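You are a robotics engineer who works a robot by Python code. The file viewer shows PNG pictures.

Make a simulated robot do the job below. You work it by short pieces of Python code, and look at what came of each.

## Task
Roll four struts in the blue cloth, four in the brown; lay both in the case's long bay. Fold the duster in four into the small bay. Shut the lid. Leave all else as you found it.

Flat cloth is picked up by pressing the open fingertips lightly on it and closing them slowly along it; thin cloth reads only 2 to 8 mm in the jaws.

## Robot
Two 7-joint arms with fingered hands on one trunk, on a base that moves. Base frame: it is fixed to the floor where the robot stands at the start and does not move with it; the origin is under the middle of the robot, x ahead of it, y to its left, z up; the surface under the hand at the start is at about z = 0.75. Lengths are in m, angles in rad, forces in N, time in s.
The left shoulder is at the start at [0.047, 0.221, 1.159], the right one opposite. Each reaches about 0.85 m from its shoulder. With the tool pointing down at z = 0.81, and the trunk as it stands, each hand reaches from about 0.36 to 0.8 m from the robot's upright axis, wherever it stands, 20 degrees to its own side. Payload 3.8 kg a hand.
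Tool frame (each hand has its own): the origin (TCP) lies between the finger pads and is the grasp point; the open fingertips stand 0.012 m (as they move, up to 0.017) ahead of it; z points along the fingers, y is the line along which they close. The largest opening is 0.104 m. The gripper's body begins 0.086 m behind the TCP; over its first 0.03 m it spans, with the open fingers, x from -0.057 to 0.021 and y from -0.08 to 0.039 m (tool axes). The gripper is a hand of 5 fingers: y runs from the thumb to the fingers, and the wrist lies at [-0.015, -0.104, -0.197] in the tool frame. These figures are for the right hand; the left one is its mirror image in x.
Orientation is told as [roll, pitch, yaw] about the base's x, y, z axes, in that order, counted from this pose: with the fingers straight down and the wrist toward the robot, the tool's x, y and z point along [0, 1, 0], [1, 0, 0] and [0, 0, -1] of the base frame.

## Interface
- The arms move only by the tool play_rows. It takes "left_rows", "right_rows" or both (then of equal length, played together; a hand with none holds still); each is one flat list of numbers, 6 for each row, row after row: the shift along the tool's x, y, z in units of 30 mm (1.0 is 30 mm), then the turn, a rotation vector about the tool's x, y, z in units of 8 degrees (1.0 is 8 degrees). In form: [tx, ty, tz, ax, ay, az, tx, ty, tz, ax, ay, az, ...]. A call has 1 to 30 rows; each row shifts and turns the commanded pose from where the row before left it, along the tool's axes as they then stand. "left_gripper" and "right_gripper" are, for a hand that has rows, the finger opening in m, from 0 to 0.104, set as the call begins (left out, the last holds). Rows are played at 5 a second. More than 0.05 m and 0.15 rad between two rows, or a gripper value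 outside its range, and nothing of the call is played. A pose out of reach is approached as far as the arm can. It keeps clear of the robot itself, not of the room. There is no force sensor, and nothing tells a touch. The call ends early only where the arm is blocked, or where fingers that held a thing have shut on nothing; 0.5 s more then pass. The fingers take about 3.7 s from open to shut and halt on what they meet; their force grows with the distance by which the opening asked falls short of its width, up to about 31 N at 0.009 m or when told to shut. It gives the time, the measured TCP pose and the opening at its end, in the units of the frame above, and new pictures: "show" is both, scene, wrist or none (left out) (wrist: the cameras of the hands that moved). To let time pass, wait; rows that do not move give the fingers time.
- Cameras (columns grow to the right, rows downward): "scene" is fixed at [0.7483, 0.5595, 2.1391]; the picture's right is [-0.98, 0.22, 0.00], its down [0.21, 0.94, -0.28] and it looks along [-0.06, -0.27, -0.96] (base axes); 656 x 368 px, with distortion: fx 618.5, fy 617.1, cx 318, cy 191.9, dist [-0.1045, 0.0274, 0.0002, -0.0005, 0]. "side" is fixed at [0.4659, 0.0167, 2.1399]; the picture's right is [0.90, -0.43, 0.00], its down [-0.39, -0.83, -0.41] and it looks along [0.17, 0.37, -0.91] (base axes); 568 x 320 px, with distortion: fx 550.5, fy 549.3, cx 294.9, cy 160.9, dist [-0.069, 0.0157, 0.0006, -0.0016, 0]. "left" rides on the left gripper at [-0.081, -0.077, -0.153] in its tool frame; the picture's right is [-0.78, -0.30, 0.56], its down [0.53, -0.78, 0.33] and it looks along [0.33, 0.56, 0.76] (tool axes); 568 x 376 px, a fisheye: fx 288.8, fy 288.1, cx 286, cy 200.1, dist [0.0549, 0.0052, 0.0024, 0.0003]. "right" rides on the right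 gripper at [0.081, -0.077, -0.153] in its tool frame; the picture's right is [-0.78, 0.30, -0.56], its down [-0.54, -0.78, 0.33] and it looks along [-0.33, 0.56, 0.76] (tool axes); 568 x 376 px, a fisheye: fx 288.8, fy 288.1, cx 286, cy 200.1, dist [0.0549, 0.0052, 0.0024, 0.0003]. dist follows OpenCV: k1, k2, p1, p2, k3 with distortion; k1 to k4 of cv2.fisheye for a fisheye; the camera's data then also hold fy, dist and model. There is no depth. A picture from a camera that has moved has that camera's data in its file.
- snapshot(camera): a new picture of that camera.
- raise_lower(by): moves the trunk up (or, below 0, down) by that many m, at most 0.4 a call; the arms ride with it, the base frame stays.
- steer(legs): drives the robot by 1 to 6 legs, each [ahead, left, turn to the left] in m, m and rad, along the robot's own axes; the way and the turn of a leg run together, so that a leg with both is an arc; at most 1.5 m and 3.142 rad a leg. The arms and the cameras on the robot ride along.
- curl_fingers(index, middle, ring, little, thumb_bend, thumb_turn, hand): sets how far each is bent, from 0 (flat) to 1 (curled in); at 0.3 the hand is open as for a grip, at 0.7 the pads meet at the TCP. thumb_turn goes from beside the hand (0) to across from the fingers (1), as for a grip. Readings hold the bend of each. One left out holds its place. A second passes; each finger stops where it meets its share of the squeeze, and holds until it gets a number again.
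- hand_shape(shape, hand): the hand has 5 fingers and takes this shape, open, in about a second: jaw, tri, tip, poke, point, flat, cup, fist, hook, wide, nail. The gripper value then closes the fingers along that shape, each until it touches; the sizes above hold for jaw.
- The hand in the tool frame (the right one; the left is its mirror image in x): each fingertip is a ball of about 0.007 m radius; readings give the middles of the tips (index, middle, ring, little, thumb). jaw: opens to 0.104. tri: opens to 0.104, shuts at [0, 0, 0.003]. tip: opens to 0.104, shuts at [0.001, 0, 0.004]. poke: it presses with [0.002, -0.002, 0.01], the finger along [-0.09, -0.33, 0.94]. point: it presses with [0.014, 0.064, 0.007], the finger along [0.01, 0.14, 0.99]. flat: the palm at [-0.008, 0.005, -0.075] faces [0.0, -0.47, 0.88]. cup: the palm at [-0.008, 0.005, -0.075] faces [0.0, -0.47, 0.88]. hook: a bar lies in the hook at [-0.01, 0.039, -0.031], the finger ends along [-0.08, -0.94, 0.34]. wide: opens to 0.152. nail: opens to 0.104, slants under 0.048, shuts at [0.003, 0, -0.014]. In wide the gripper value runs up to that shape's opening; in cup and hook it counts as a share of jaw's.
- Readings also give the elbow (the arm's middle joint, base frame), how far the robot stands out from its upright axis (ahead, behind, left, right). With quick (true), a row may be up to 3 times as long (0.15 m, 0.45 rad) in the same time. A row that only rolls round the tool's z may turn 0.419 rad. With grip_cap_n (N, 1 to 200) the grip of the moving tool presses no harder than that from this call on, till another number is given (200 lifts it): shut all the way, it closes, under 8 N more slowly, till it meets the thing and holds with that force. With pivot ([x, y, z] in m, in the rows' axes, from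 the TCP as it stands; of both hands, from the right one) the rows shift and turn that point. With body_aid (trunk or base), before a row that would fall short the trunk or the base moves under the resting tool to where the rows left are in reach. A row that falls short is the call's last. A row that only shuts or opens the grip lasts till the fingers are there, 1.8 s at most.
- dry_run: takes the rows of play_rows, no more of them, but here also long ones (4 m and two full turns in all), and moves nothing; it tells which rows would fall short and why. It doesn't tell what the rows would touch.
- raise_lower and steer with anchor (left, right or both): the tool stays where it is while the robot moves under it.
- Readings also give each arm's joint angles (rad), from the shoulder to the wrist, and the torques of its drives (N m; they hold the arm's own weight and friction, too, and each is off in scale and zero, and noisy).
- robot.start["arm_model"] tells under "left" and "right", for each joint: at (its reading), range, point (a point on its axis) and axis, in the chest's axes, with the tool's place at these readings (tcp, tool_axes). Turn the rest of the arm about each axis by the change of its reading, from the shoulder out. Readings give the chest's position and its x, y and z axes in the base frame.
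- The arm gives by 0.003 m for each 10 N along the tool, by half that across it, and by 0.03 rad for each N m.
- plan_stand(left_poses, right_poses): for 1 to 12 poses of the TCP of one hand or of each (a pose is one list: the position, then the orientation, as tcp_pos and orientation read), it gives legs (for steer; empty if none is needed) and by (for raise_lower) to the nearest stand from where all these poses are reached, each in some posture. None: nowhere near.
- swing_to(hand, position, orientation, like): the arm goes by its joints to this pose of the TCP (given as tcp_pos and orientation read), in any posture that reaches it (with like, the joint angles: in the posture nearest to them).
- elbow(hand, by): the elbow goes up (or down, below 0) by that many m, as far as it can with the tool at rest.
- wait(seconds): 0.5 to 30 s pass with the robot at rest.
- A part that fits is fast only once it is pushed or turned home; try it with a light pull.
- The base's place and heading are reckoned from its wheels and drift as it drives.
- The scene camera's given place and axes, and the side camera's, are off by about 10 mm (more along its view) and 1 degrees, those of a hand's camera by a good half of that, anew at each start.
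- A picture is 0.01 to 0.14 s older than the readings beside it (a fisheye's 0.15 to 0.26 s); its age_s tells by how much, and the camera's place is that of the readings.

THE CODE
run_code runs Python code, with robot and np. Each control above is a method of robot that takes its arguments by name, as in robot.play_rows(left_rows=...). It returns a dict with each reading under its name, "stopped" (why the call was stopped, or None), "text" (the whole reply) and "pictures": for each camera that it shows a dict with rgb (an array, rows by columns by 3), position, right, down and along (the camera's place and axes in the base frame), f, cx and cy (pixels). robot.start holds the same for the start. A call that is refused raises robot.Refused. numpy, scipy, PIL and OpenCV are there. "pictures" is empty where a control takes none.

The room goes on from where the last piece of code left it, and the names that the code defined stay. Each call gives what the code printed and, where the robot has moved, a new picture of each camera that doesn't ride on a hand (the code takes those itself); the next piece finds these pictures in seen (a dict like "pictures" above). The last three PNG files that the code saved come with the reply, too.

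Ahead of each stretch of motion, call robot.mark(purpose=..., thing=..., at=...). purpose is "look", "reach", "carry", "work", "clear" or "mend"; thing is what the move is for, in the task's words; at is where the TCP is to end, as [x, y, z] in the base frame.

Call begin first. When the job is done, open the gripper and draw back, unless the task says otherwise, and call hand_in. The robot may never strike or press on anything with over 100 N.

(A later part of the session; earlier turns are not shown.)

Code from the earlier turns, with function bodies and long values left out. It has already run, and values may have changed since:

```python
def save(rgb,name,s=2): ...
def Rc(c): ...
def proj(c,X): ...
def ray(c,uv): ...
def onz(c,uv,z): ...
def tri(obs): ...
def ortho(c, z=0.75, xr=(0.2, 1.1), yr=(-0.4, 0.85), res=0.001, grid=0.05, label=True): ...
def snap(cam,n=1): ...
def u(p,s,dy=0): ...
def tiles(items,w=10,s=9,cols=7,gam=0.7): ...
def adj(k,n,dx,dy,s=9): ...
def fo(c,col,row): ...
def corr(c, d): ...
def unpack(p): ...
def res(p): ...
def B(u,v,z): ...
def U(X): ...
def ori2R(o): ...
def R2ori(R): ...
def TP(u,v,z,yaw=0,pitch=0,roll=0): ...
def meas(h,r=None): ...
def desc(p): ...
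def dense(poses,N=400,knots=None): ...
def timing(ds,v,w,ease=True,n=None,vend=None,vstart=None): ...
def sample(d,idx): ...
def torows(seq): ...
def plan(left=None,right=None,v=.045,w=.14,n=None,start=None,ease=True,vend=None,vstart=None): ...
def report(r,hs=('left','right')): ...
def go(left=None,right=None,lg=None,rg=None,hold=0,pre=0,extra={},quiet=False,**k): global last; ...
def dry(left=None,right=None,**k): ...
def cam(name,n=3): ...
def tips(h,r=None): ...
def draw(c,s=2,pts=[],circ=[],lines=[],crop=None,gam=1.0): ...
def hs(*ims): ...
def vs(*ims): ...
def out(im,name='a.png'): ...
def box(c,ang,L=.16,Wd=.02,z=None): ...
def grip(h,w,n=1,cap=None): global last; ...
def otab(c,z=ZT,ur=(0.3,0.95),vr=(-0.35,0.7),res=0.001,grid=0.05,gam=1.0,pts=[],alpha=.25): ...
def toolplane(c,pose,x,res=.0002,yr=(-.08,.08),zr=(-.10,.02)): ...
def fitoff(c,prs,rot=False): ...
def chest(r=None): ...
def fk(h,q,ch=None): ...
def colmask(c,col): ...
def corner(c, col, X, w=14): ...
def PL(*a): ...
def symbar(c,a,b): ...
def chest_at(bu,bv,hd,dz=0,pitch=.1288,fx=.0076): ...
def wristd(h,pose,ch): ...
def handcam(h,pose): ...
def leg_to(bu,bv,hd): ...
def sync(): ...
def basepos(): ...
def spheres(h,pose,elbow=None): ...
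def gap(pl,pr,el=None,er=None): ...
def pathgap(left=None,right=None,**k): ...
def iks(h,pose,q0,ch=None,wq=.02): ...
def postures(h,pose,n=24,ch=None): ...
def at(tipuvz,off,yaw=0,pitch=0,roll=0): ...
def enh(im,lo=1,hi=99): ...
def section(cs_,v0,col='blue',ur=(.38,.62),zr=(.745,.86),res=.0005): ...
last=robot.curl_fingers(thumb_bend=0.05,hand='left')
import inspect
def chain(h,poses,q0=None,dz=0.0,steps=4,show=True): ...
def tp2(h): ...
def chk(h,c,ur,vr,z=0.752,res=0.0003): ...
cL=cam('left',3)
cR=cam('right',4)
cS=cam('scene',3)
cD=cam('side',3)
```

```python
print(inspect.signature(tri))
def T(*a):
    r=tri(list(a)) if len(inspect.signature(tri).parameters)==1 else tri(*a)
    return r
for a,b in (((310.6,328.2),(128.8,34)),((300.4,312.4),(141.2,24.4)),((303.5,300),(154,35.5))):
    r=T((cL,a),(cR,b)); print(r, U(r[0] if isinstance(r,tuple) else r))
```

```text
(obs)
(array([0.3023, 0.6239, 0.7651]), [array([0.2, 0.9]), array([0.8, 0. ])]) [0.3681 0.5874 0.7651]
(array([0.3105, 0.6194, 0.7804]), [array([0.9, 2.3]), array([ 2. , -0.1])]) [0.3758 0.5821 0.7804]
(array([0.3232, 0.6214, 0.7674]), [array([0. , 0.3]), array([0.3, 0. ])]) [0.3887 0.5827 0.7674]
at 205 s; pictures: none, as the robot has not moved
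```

```python
robot.mark(purpose='mend',thing='blue cloth',at=list(B(0.383,0.562,0.763)))
go(left=[TP(0.395,0.563,0.798,-5,-1),TP(0.384,0.562,0.785,-5,0),TP(0.384,0.562,0.763,-5,0)],lg=0.038,n=8)
cL=cam('left',2); cR=cam('right',2)
i1=hs(draw(cL,4,crop=(230,190,420,340),gam=0.8),draw(cR,4,crop=(90,0,260,140),gam=0.8))
go(left=[TP(0.386,0.562,0.7625,-5,0)],lg=0.0,n=8,extra={'grip_cap_n':10})
print(last['left_fingertips'])
cL=cam('left',2); cR=cam('right',2)
i2=hs(draw(cL,4,crop=(230,190,420,340),gam=0.8),draw(cR,4,crop=(90,0,260,140),gam=0.8))
out(vs(i1,i2),'b.png')
```

```text
rows 8 t=207.2 stopped=None
  left uvz [0.3842 0.562  0.763 ] yaw -4.9 pitch 0.1 roll 0.1 | err(mm) [ 0.2 -0.   0. ] w 0.0375 elbow [0.017 0.564 1.156] q [1.002, 1.669, -1.515, 1.916, 1.501, -0.305, -0.148]
rows 8 t=210.1 stopped=None
  left uvz [0.3863 0.5616 0.7623] yaw -4.9 pitch 0.1 roll 0.1 | err(mm) [ 0.3 -0.4 -0.2] w 0.0 elbow [0.019 0.564 1.155] q [1.004, 1.662, -1.513, 1.913, 1.492, -0.309, -0.14]
[[-0.0044, 0.0036, 0.0049], [0.0108, 0.0, 0.004], [0.029, 0.0004, -0.0001], [0.0439, 0.002, -0.0126], [-0.0002, -0.0042, 0.0044]]
at 210 s; pictures: scene, side, b.png
```

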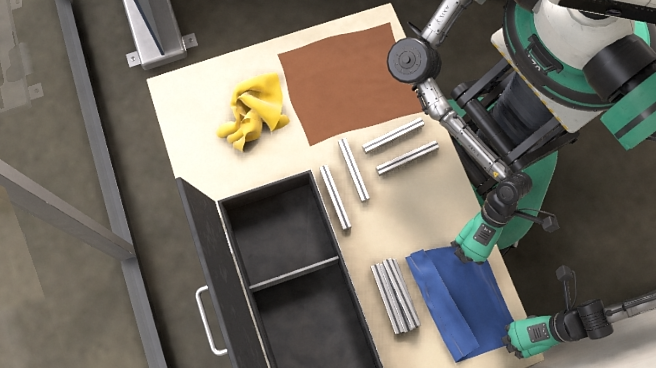

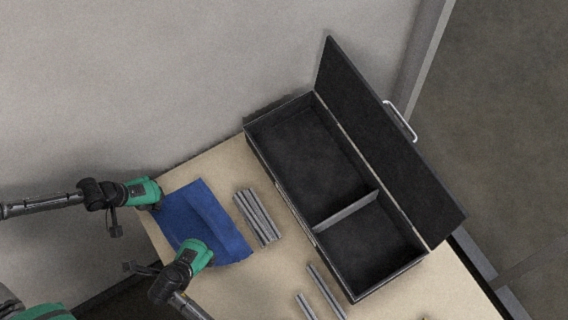

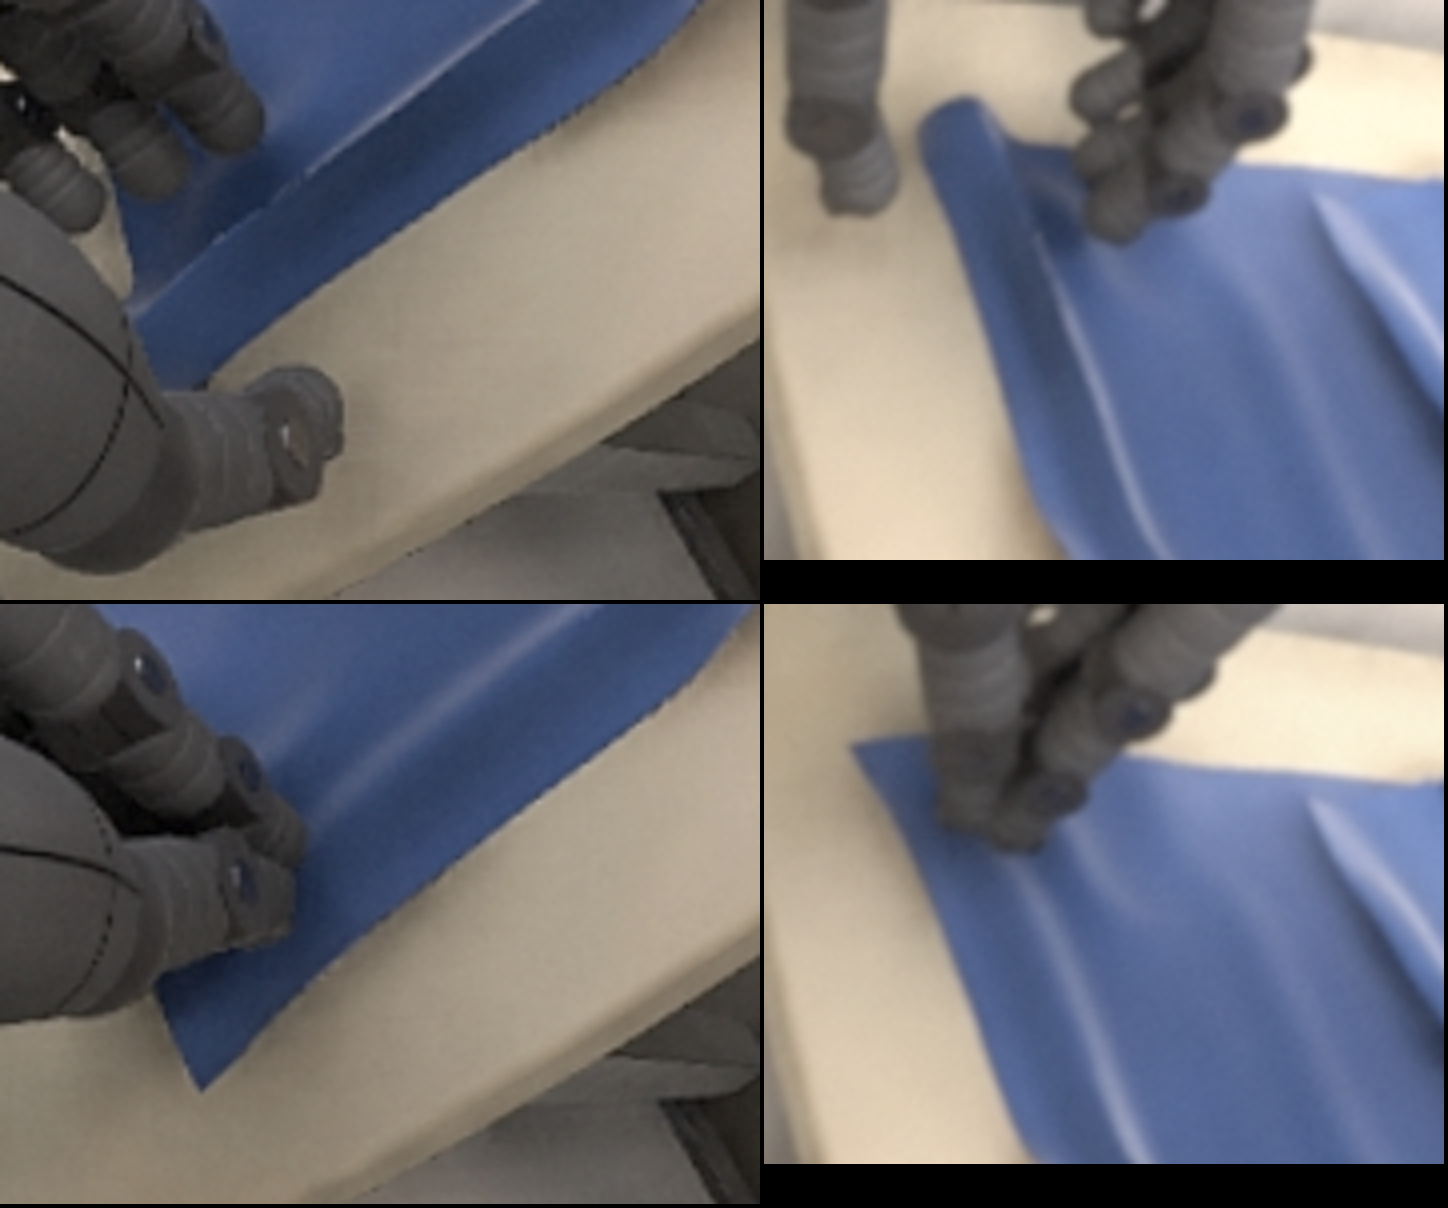

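```python
go(left=[TP(0.392,0.562,0.783,-5,0)],n=2)
print(last['left_fingertips'])
cL=cam('left',2); cR=cam('right',2); cS=cam('scene',3)
i2=hs(draw(cL,4,crop=(230,190,420,376),gam=0.8),draw(cR,4,crop=(90,0,260,140),gam=0.8))
out(i2,'b.png')
out(hs(chk('left',cL,(0.33,0.48),(0.47,0.63)),otab(cS,0.752,(0.33,0.48),(0.47,0.63),0.0003,0.01,gam=0.8)),'a.png')
```

```text
rows 2 t=211.0 stopped=None
  left uvz [0.3924 0.5615 0.7829] yaw -4.9 pitch 0.1 roll 0.1 | err(mm) [ 0.4 -0.5 -0.1] w 0.0 elbow [0.015 0.563 1.16 ] q [1.023, 1.686, -1.475, 1.941, 1.506, -0.363, -0.133]
[[-0.0044, 0.0036, 0.0049], [0.0118, -0.0005, 0.0036], [0.029, 0.0004, -0.0001], [0.0431, 0.003, -0.0123], [0.001, -0.0048, 0.0042]]
at 211 s; pictures: scene, side, b.png, a.png
```

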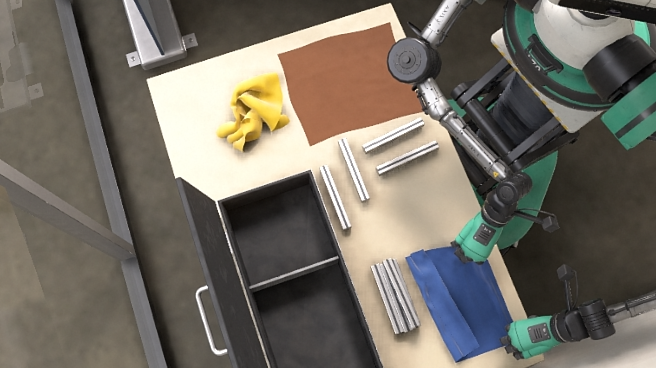

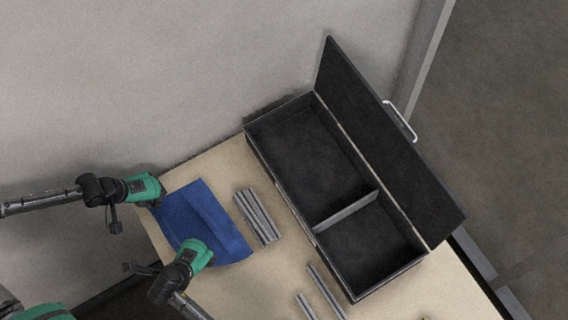

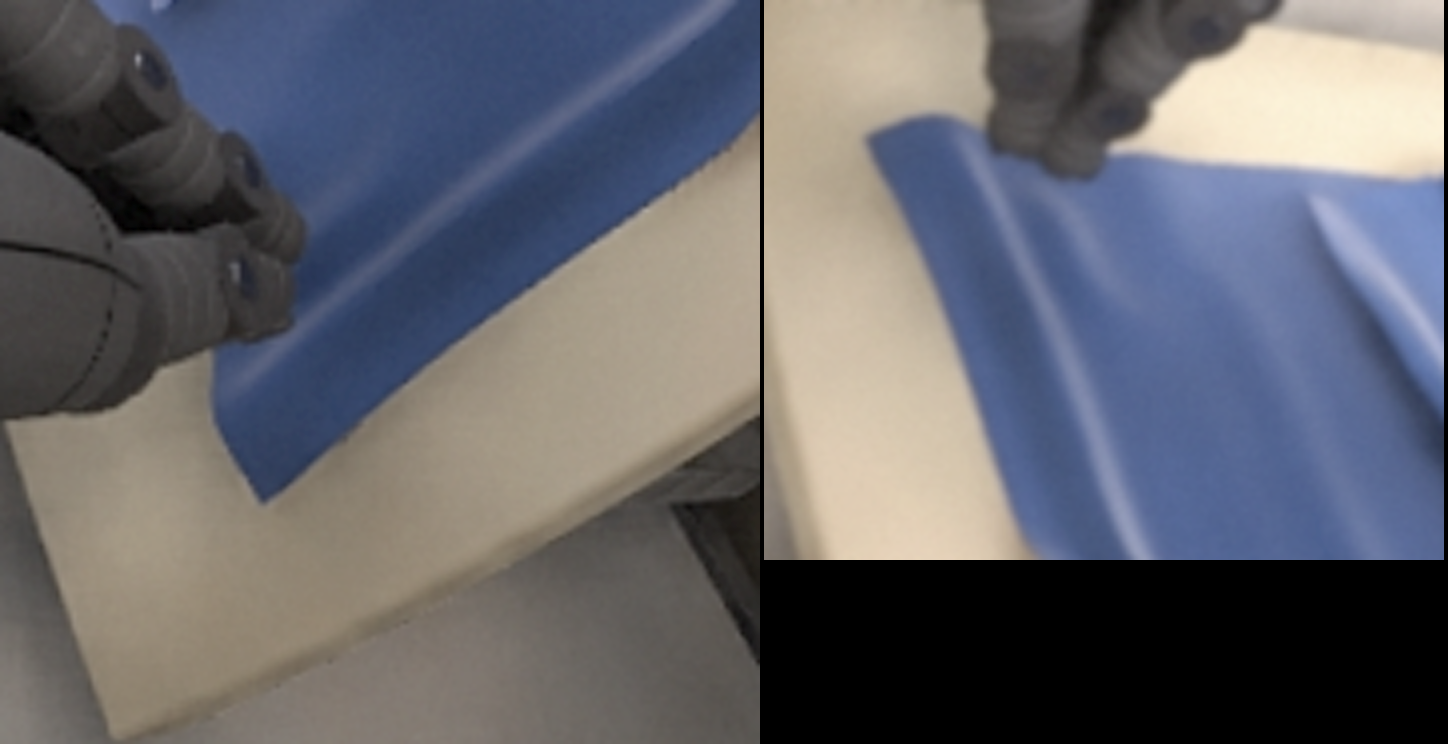

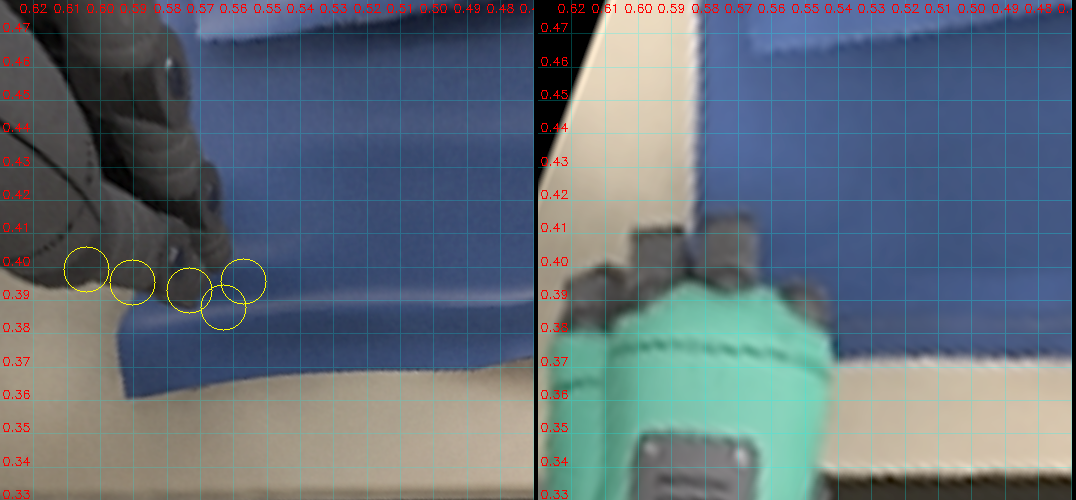

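```python
robot.mark(purpose='mend',thing='blue cloth',at=list(B(0.393,0.562,0.758)))
go(left=[TP(0.3925,0.562,0.778,-5,-1.2),TP(0.3925,0.562,0.768,-5,-1.2),TP(0.3925,0.562,0.7575,-5,-1.2)],lg=0.034,n=7)
cL=cam('left',1); cR=cam('right',2)
i1=hs(draw(cL,4,crop=(230,190,420,340),gam=0.8),draw(cR,4,crop=(90,0,260,140),gam=0.8))
go(left=[TP(0.3945,0.562,0.7575,-5,-1.2)],lg=0.0,n=8,extra={'grip_cap_n':14})
print(last['left_fingertips'])
cL=cam('left',2); cR=cam('right',2)
i2=hs(draw(cL,4,crop=(230,190,420,340),gam=0.8),draw(cR,4,crop=(90,0,260,140),gam=0.8))
out(vs(i1,i2),'b.png')
```

```text
rows 7 t=213.2 stopped=None
  left uvz [0.3932 0.5619 0.7607] yaw -4.8 pitch -0.7 roll -0.1 | err(mm) [ 0.7 -0.1  3.2] w 0.0315 elbow [0.023 0.566 1.152] q [0.991, 1.642, -1.501, 1.89, 1.513, -0.295, -0.155]
rows 8 t=216.8 stopped=None
  left uvz [0.3938 0.5622 0.7613] yaw -4.8 pitch -0.8 roll -0.1 | err(mm) [-0.7  0.2  3.8] w 0.0 elbow [0.024 0.566 1.151] q [0.993, 1.641, -1.501, 1.89, 1.511, -0.297, -0.154]
[[-0.0067, 0.003, 0.0034], [0.0111, 0.0001, 0.0041], [0.0282, 0.0003, 0.0], [0.0434, 0.0015, -0.0121], [-0.0003, -0.0096, 0.0035]]
at 217 s; pictures: scene, side, b.png
```

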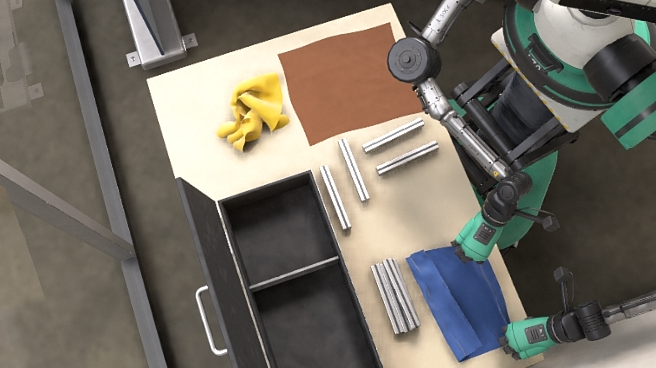

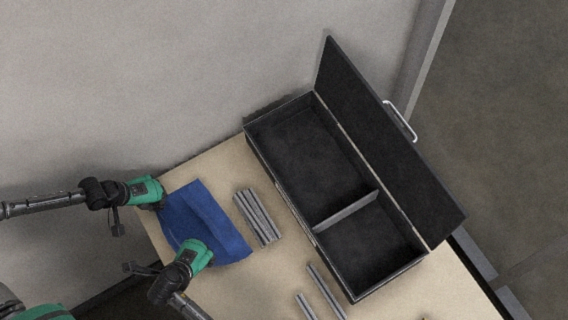

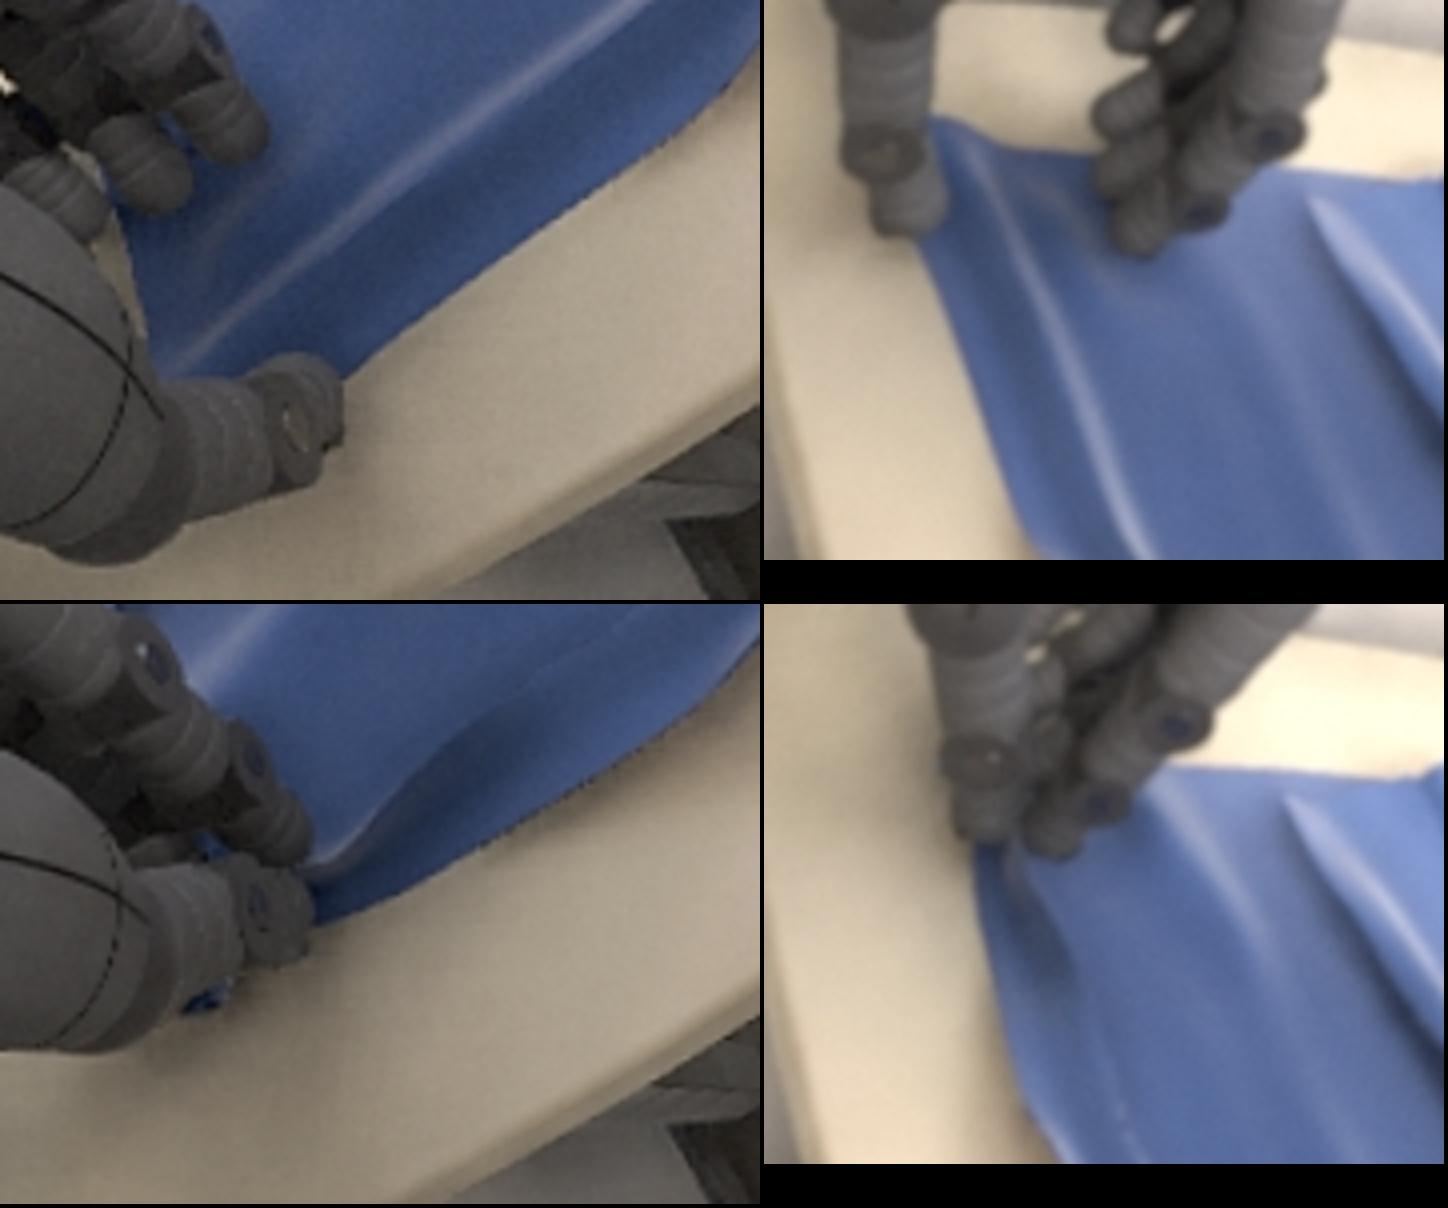

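```python
robot.mark(purpose='mend',thing='blue cloth',at=list(B(0.41,0.52,1.07)))
go(left=[TP(0.399,0.561,0.785,-5,-1),TP(0.406,0.556,0.825,-6,-2)],right=[TP(0.408,0.372,0.803,40,-1),TP(0.406,0.364,0.825,40,-2)],n=4)
print(last['left_fingertips'][0],last['left_fingertips'][4],last['right_fingertips'][0],last['right_fingertips'][4])
cL=cam('left',1); cR=cam('right',2)
out(hs(draw(cL,1.5,gam=0.8),draw(cR,1.5,gam=0.8)),'b.png')
```

```text
rows 4 t=218.1 stopped=None
  left uvz [0.4061 0.5553 0.8249] yaw -6.1 pitch -2.0 roll 0.0 | err(mm) [ 0.1 -0.7 -0.1] w 0.0 elbow [0.006 0.56  1.17 ] q [1.051, 1.731, -1.398, 1.997, 1.583, -0.424, -0.176]
  right uvz [0.4065 0.3641 0.8254] yaw 40.1 pitch -1.8 roll -0.0 | err(mm) [0.5 0.1 0.4] w 0.0 elbow [ 0.437 -0.03   0.998] q [1.126, -0.068, -1.543, 1.669, 0.356, -1.478, 1.267]
[-0.0067, 0.003, 0.0034] [-0.0003, -0.0096, 0.0035] [0.0063, 0.0048, 0.0048] [-0.0009, -0.0054, 0.0029]
at 218 s; pictures: scene, side, b.png
```

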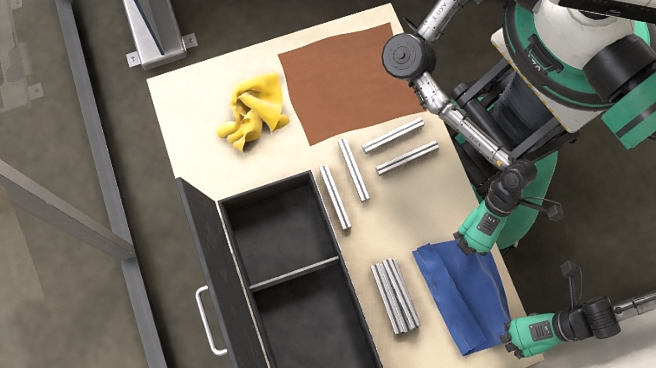

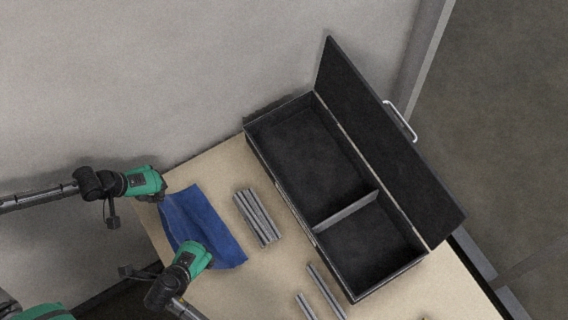

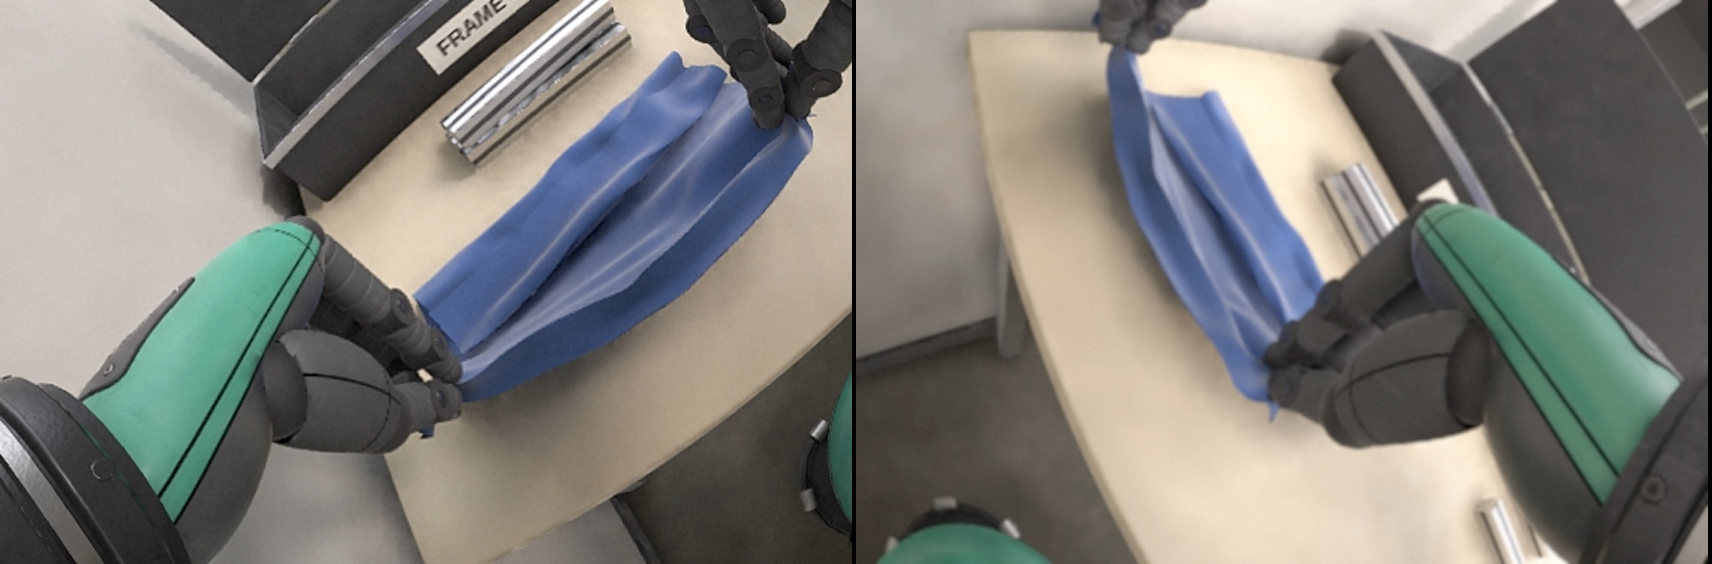

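```python
Lp=[TP(0.408,0.535,0.93,-9,-7),TP(0.405,0.513,1.03,-12,-12),TP(0.40,0.507,1.075,-12,-14)]
Rp=[TP(0.406,0.340,0.93,40,-7),TP(0.403,0.315,1.03,40,-12),TP(0.398,0.308,1.075,40,-14)]
print(pathgap(left=Lp,right=Rp)); r=dry(left=Lp,right=Rp); print(r['text'][:40])
assert 'every row' in r['text']
go(left=Lp,right=Rp,v=0.03,hold=2)
cL=cam('left',1); cR=cam('right',2); cS=cam('scene',2); cD=cam('side',2)
out(hs(draw(cL,1.5,gam=0.8),draw(cR,1.5,gam=0.8)),'b.png')
out(hs(draw(cS,4,crop=(395,185,620,368),gam=0.75),draw(cD,5,crop=(80,165,260,315),gam=0.6)),'a.png')
```

```text
((0.062, (12, 12)), 0)
9 rows: every row is in reach
left fingertips at the last pose, as now bent (base frame): [[0.347, 0.54, 1.072], [0.346, 0.558, 1.071], [0.346, 0.575, 1.075], [0.346, 0.59, 1.087], [0.336, 0.548, 1.069]]
right fingertips at the last pose, as now bent (base frame): [[0.362, 0.358, 1.072], [0.372, 0.341, 1.072], [0.382, 0.331, 1.075], [0.392, 0.318, 1.087], [0.359, 0.347, 1.071]]
every row is in reach
left fingertips at
rows 13 t=221.1 stopped=None
  left uvz [0.4004 0.5061 1.0745] yaw -12.1 pitch -13.7 roll -0.2 | err(mm) [ 0.4 -0.9 -0.5] w 0.0 elbow [-0.066  0.524  1.193] q [1.471, 1.988, -1.122, 2.232, 2.011, -0.84, -0.279]
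  right uvz [0.3982 0.3074 1.0754] yaw 40.2 pitch -13.9 roll -0.2 | err(mm) [ 0.2 -0.6  0.4] w 0.0 elbow [ 0.494 -0.051  1.171] q [1.714, 0.052, -1.323, 2.093, 0.805, -1.749, 1.445]
at 221 s; pictures: scene, side, b.png, a.png
```

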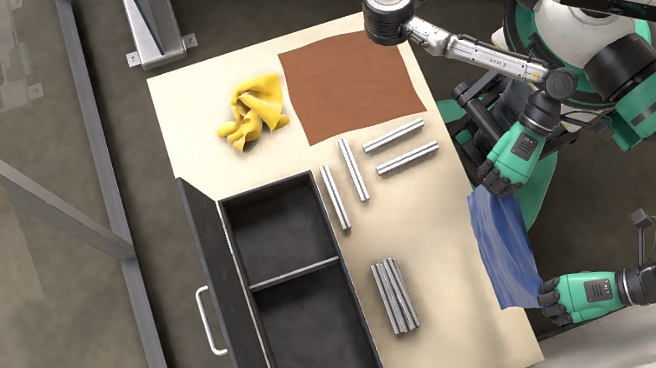

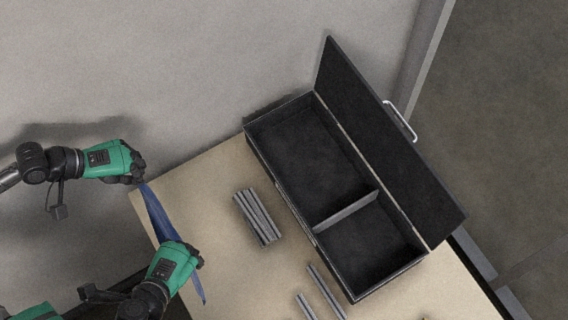

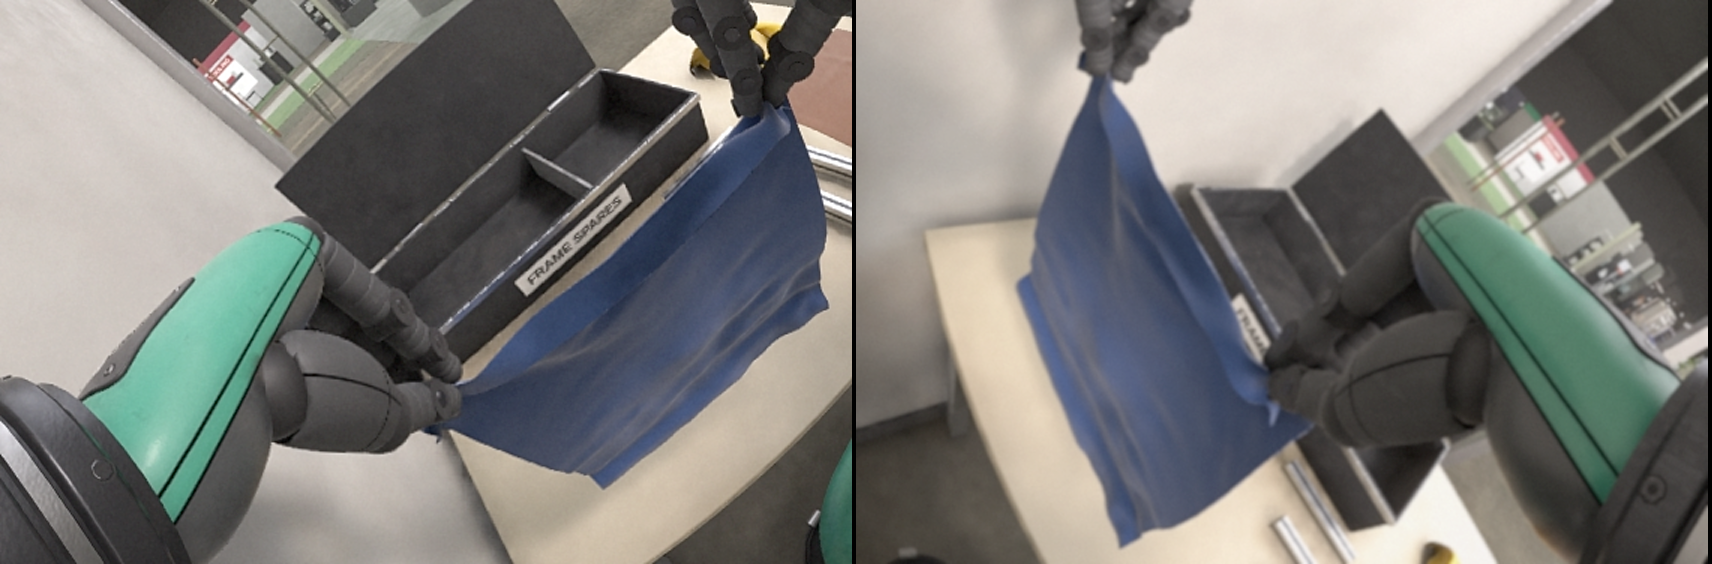

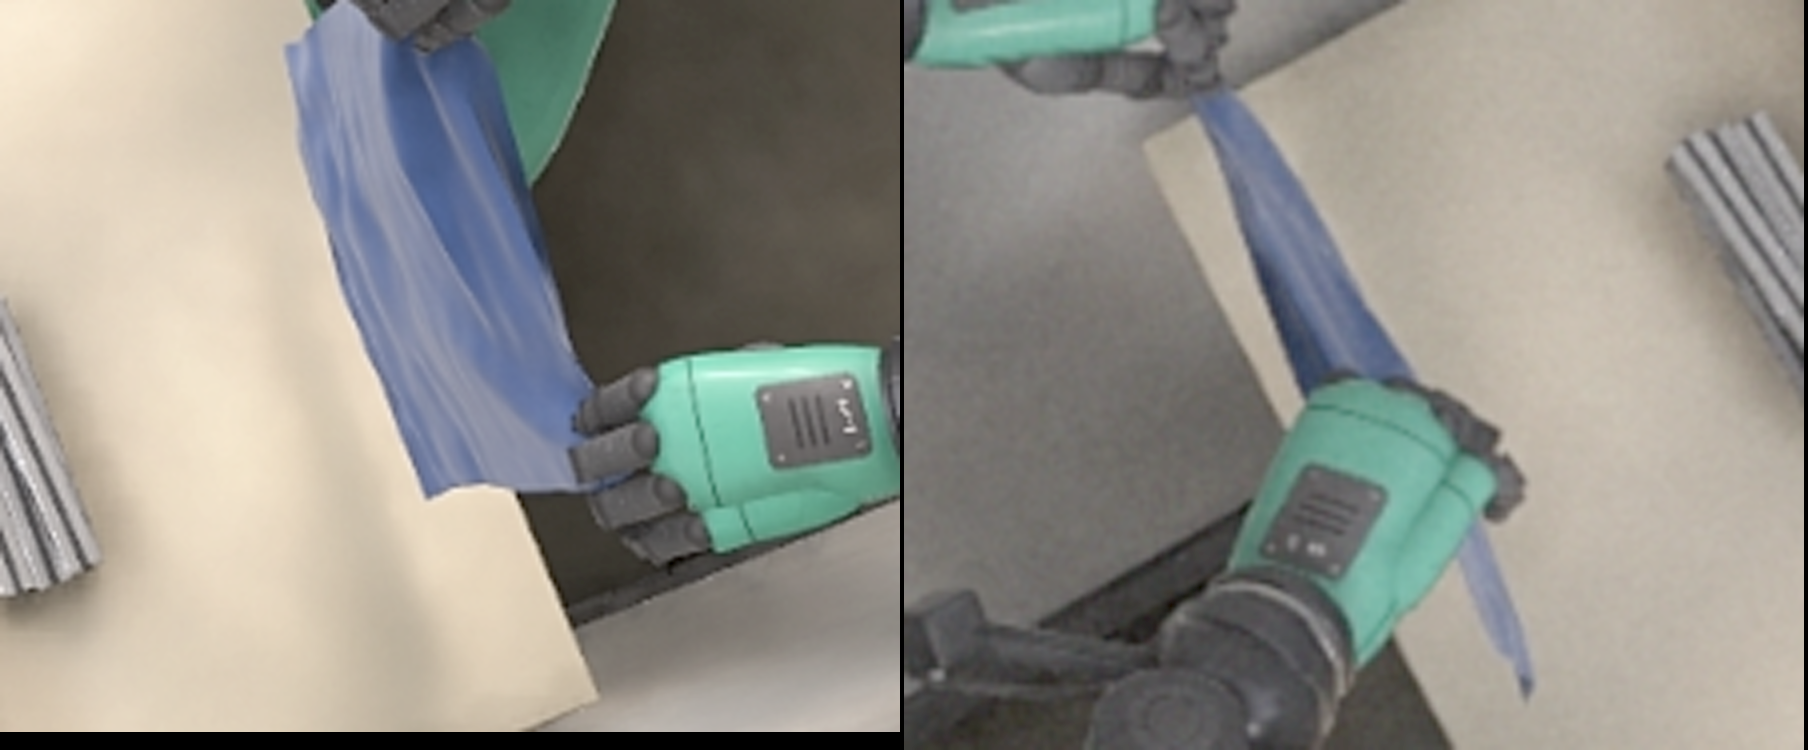

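```python
for obs in ([(cL,(402.7,325.3)),(cR,(108,190)),(cS,(502,309.25))],[(cL,(552,206)),(cR,(177.3,364.7)),(cS,(466.5,196.5)),(cD,(80+(1528-904)/5,165+700/5))]):
    r=tri(obs); print(U(r[0]).round(4),r[1])
out(otab(cS,0.7705,(0.50,0.70),(0.28,0.56),0.0005,0.02,gam=0.8),'a.png')
```

```text
[0.399  0.5112 0.8208] [array([-1.8,  1.2]), array([4.9, 4.2]), array([3.5, 0.9])]
[0.3831 0.2549 0.8217] [array([-0.8, -0.7]), array([2. , 2.7]), array([0.3, 1.9]), array([-1. ,  0.6])]
at 221 s; pictures: a.png
```

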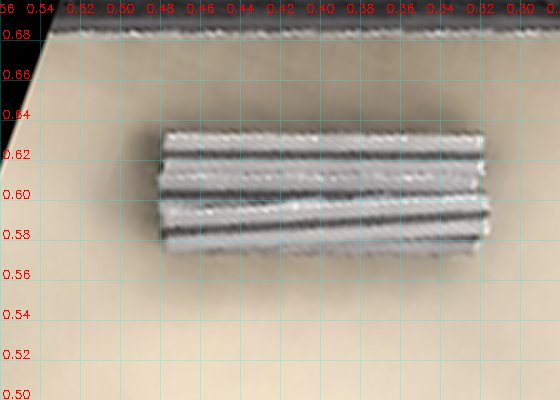

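```python
robot.mark(purpose='work',thing='blue cloth',at=list(B(0.643,0.508,0.78)))
path=[(0.405,1.02,-12,40,-14),(0.44,0.968,-12,36,-14),(0.50,0.912,-13,30,-15),(0.56,0.868,-14,24,-16),(0.603,0.85,-15,19,-17),(0.634,0.826,-15,16,-18),(0.643,0.795,-15,15,-18)]
Lp=[TP(u_,0.509,z,yl,p) for u_,z,yl,yr,p in path]; Rp=[TP(u_+0.002,0.309,z,yr,p) for u_,z,yl,yr,p in path]
print(pathgap(left=Lp,right=Rp)); r=dry(left=Lp,right=Rp); print(r['text'][:40])
assert 'every row' in r['text']
go(left=Lp,right=Rp,v=0.025)
cL=cam('left',1); cR=cam('right',2); cS=cam('scene',2); cD=cam('side',2)
out(hs(draw(cL,1.5,gam=0.8),draw(cR,1.5,gam=0.8)),'b.png')
out(hs(otab(cS,0.76,(0.34,0.70),(0.22,0.60),0.0005,0.02,gam=0.8),otab(cD,0.76,(0.34,0.70),(0.22,0.60),0.0005,0.02,gam=0.65)),'a.png')
```

```text
((0.054, (12, 12)), 11)
12 rows: every row is in reach
left fingertips at the last pose, as now bent (base frame): [[0.587, 0.568, 0.791], [0.587, 0.586, 0.791], [0.589, 0.603, 0.794], [0.588, 0.618, 0.806], [0.577, 0.576, 0.788]]
right fingertips at the last pose, as now bent (base frame): [[0.612, 0.385, 0.792], [0.614, 0.366, 0.791], [0.618, 0.352, 0.795], [0.621, 0.336, 0.807], [0.605, 0.376, 0.791]]
every row is in reach
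left fingertips at
rows 17 t=225.1 stopped=None
  left uvz [0.6436 0.5089 0.7939] yaw -15.1 pitch -18.0 roll -0.2 | err(mm) [ 0.6 -0.1 -1.1] w 0.0 elbow [0.183 0.543 1.059] q [1.091, 0.99, -1.293, 1.295, 1.904, -0.365, -0.696]
  right uvz [0.6459 0.309  0.7953] yaw 15.3 pitch -18.0 roll -0.2 | err(mm) [0.9 0.  0.3] w 0.0 elbow [ 0.479 -0.059  1.056] q [1.365, 0.063, -1.784, 1.318, 0.276, -1.22, 1.695]
at 225 s; pictures: scene, side, b.png, a.png
```

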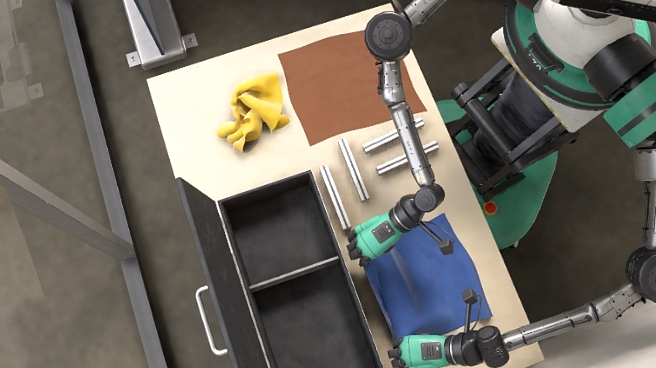

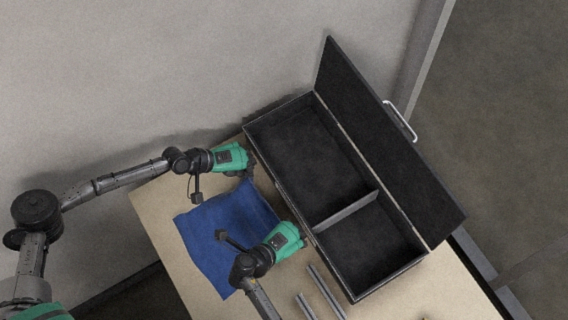

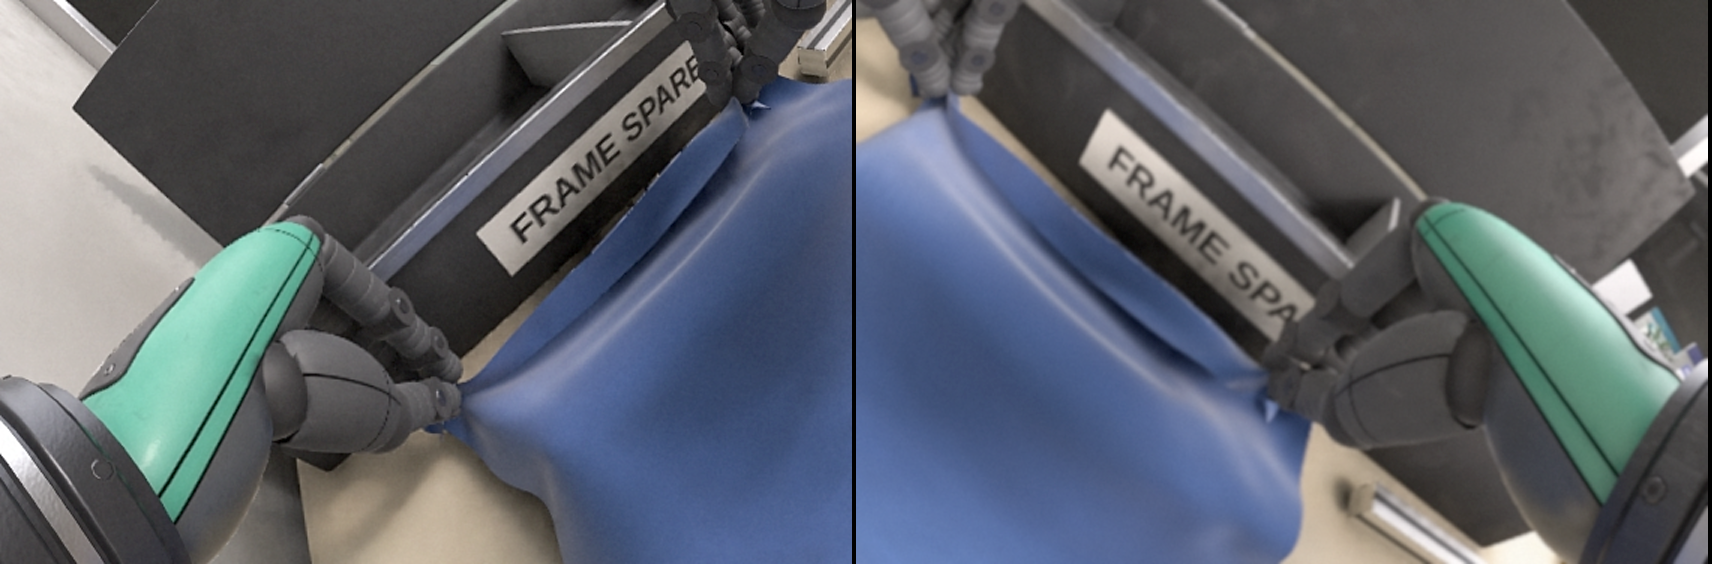

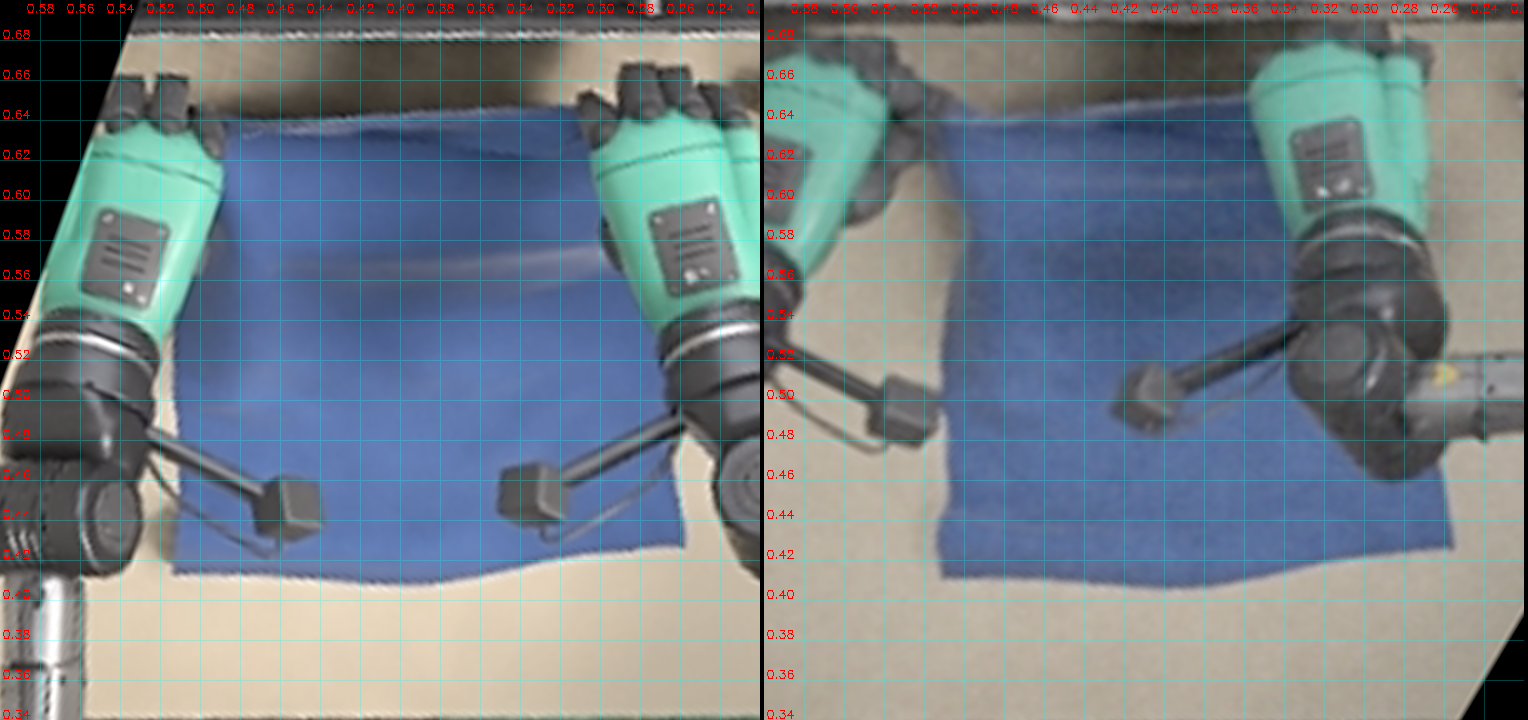

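```python
go(left=[TP(0.646,0.513,0.771,-15,-16)],right=[TP(0.647,0.311,0.771,15,-16)],n=3)
robot.mark(purpose='clear',thing='blue cloth',at=list(B(0.62,0.53,0.86)))
go(left=[TP(0.645,0.514,0.772,-15,-17)],right=[TP(0.645,0.310,0.772,15,-17)],lg=0.018,rg=0.018,n=4,quiet=True)
go(left=[TP(0.643,0.528,0.80,-14,-16),TP(0.635,0.535,0.84,-12,-14)],right=[TP(0.643,0.296,0.80,15,-16),TP(0.632,0.275,0.84,18,-14)],v=0.02)
cL=cam('left',1); cR=cam('right',2); cS=cam('scene',2); cD=cam('side',2)
out(hs(draw(cL,1.5,gam=0.8),draw(cR,1.5,gam=0.8)),'b.png')
out(hs(otab(cS,0.76,(0.34,0.70),(0.22,0.60),0.0005,0.02,gam=0.8),otab(cD,0.76,(0.34,0.70),(0.22,0.60),0.0005,0.02,gam=0.65)),'a.png')
```

```text
rows 3 t=226.4 stopped=None
  left uvz [0.6458 0.5121 0.7707] yaw -15.1 pitch -16.1 roll -0.1 | err(mm) [-0.2 -0.9 -0.3] w 0.0 elbow [0.194 0.535 1.048] q [1.066, 0.93, -1.278, 1.204, 1.918, -0.389, -0.749]
  right uvz [0.6477 0.3117 0.771 ] yaw 15.0 pitch -16.0 roll 0.2 | err(mm) [0.7 0.7 0. ] w 0.0 elbow [ 0.471 -0.05   1.049] q [1.339, 0.028, -1.803, 1.225, 0.3, -1.159, 1.698]
rows 5 t=229.4 stopped=None
  left uvz [0.6351 0.5354 0.8397] yaw -12.0 pitch -14.2 roll 0.1 | err(mm) [ 0.1  0.4 -0.3] w 0.018 elbow [0.174 0.556 1.092] q [1.26, 1.073, -1.398, 1.363, 1.756, -0.457, -0.438]
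  right uvz [0.6321 0.2757 0.8401] yaw 17.9 pitch -14.1 roll 0.0 | err(mm) [0.1 0.7 0.1] w 0.0198 elbow [ 0.497 -0.105  1.084] q [1.461, 0.232, -1.74, 1.581, 0.408, -1.271, 1.611]
at 229 s; pictures: scene, side, b.png, a.png
```

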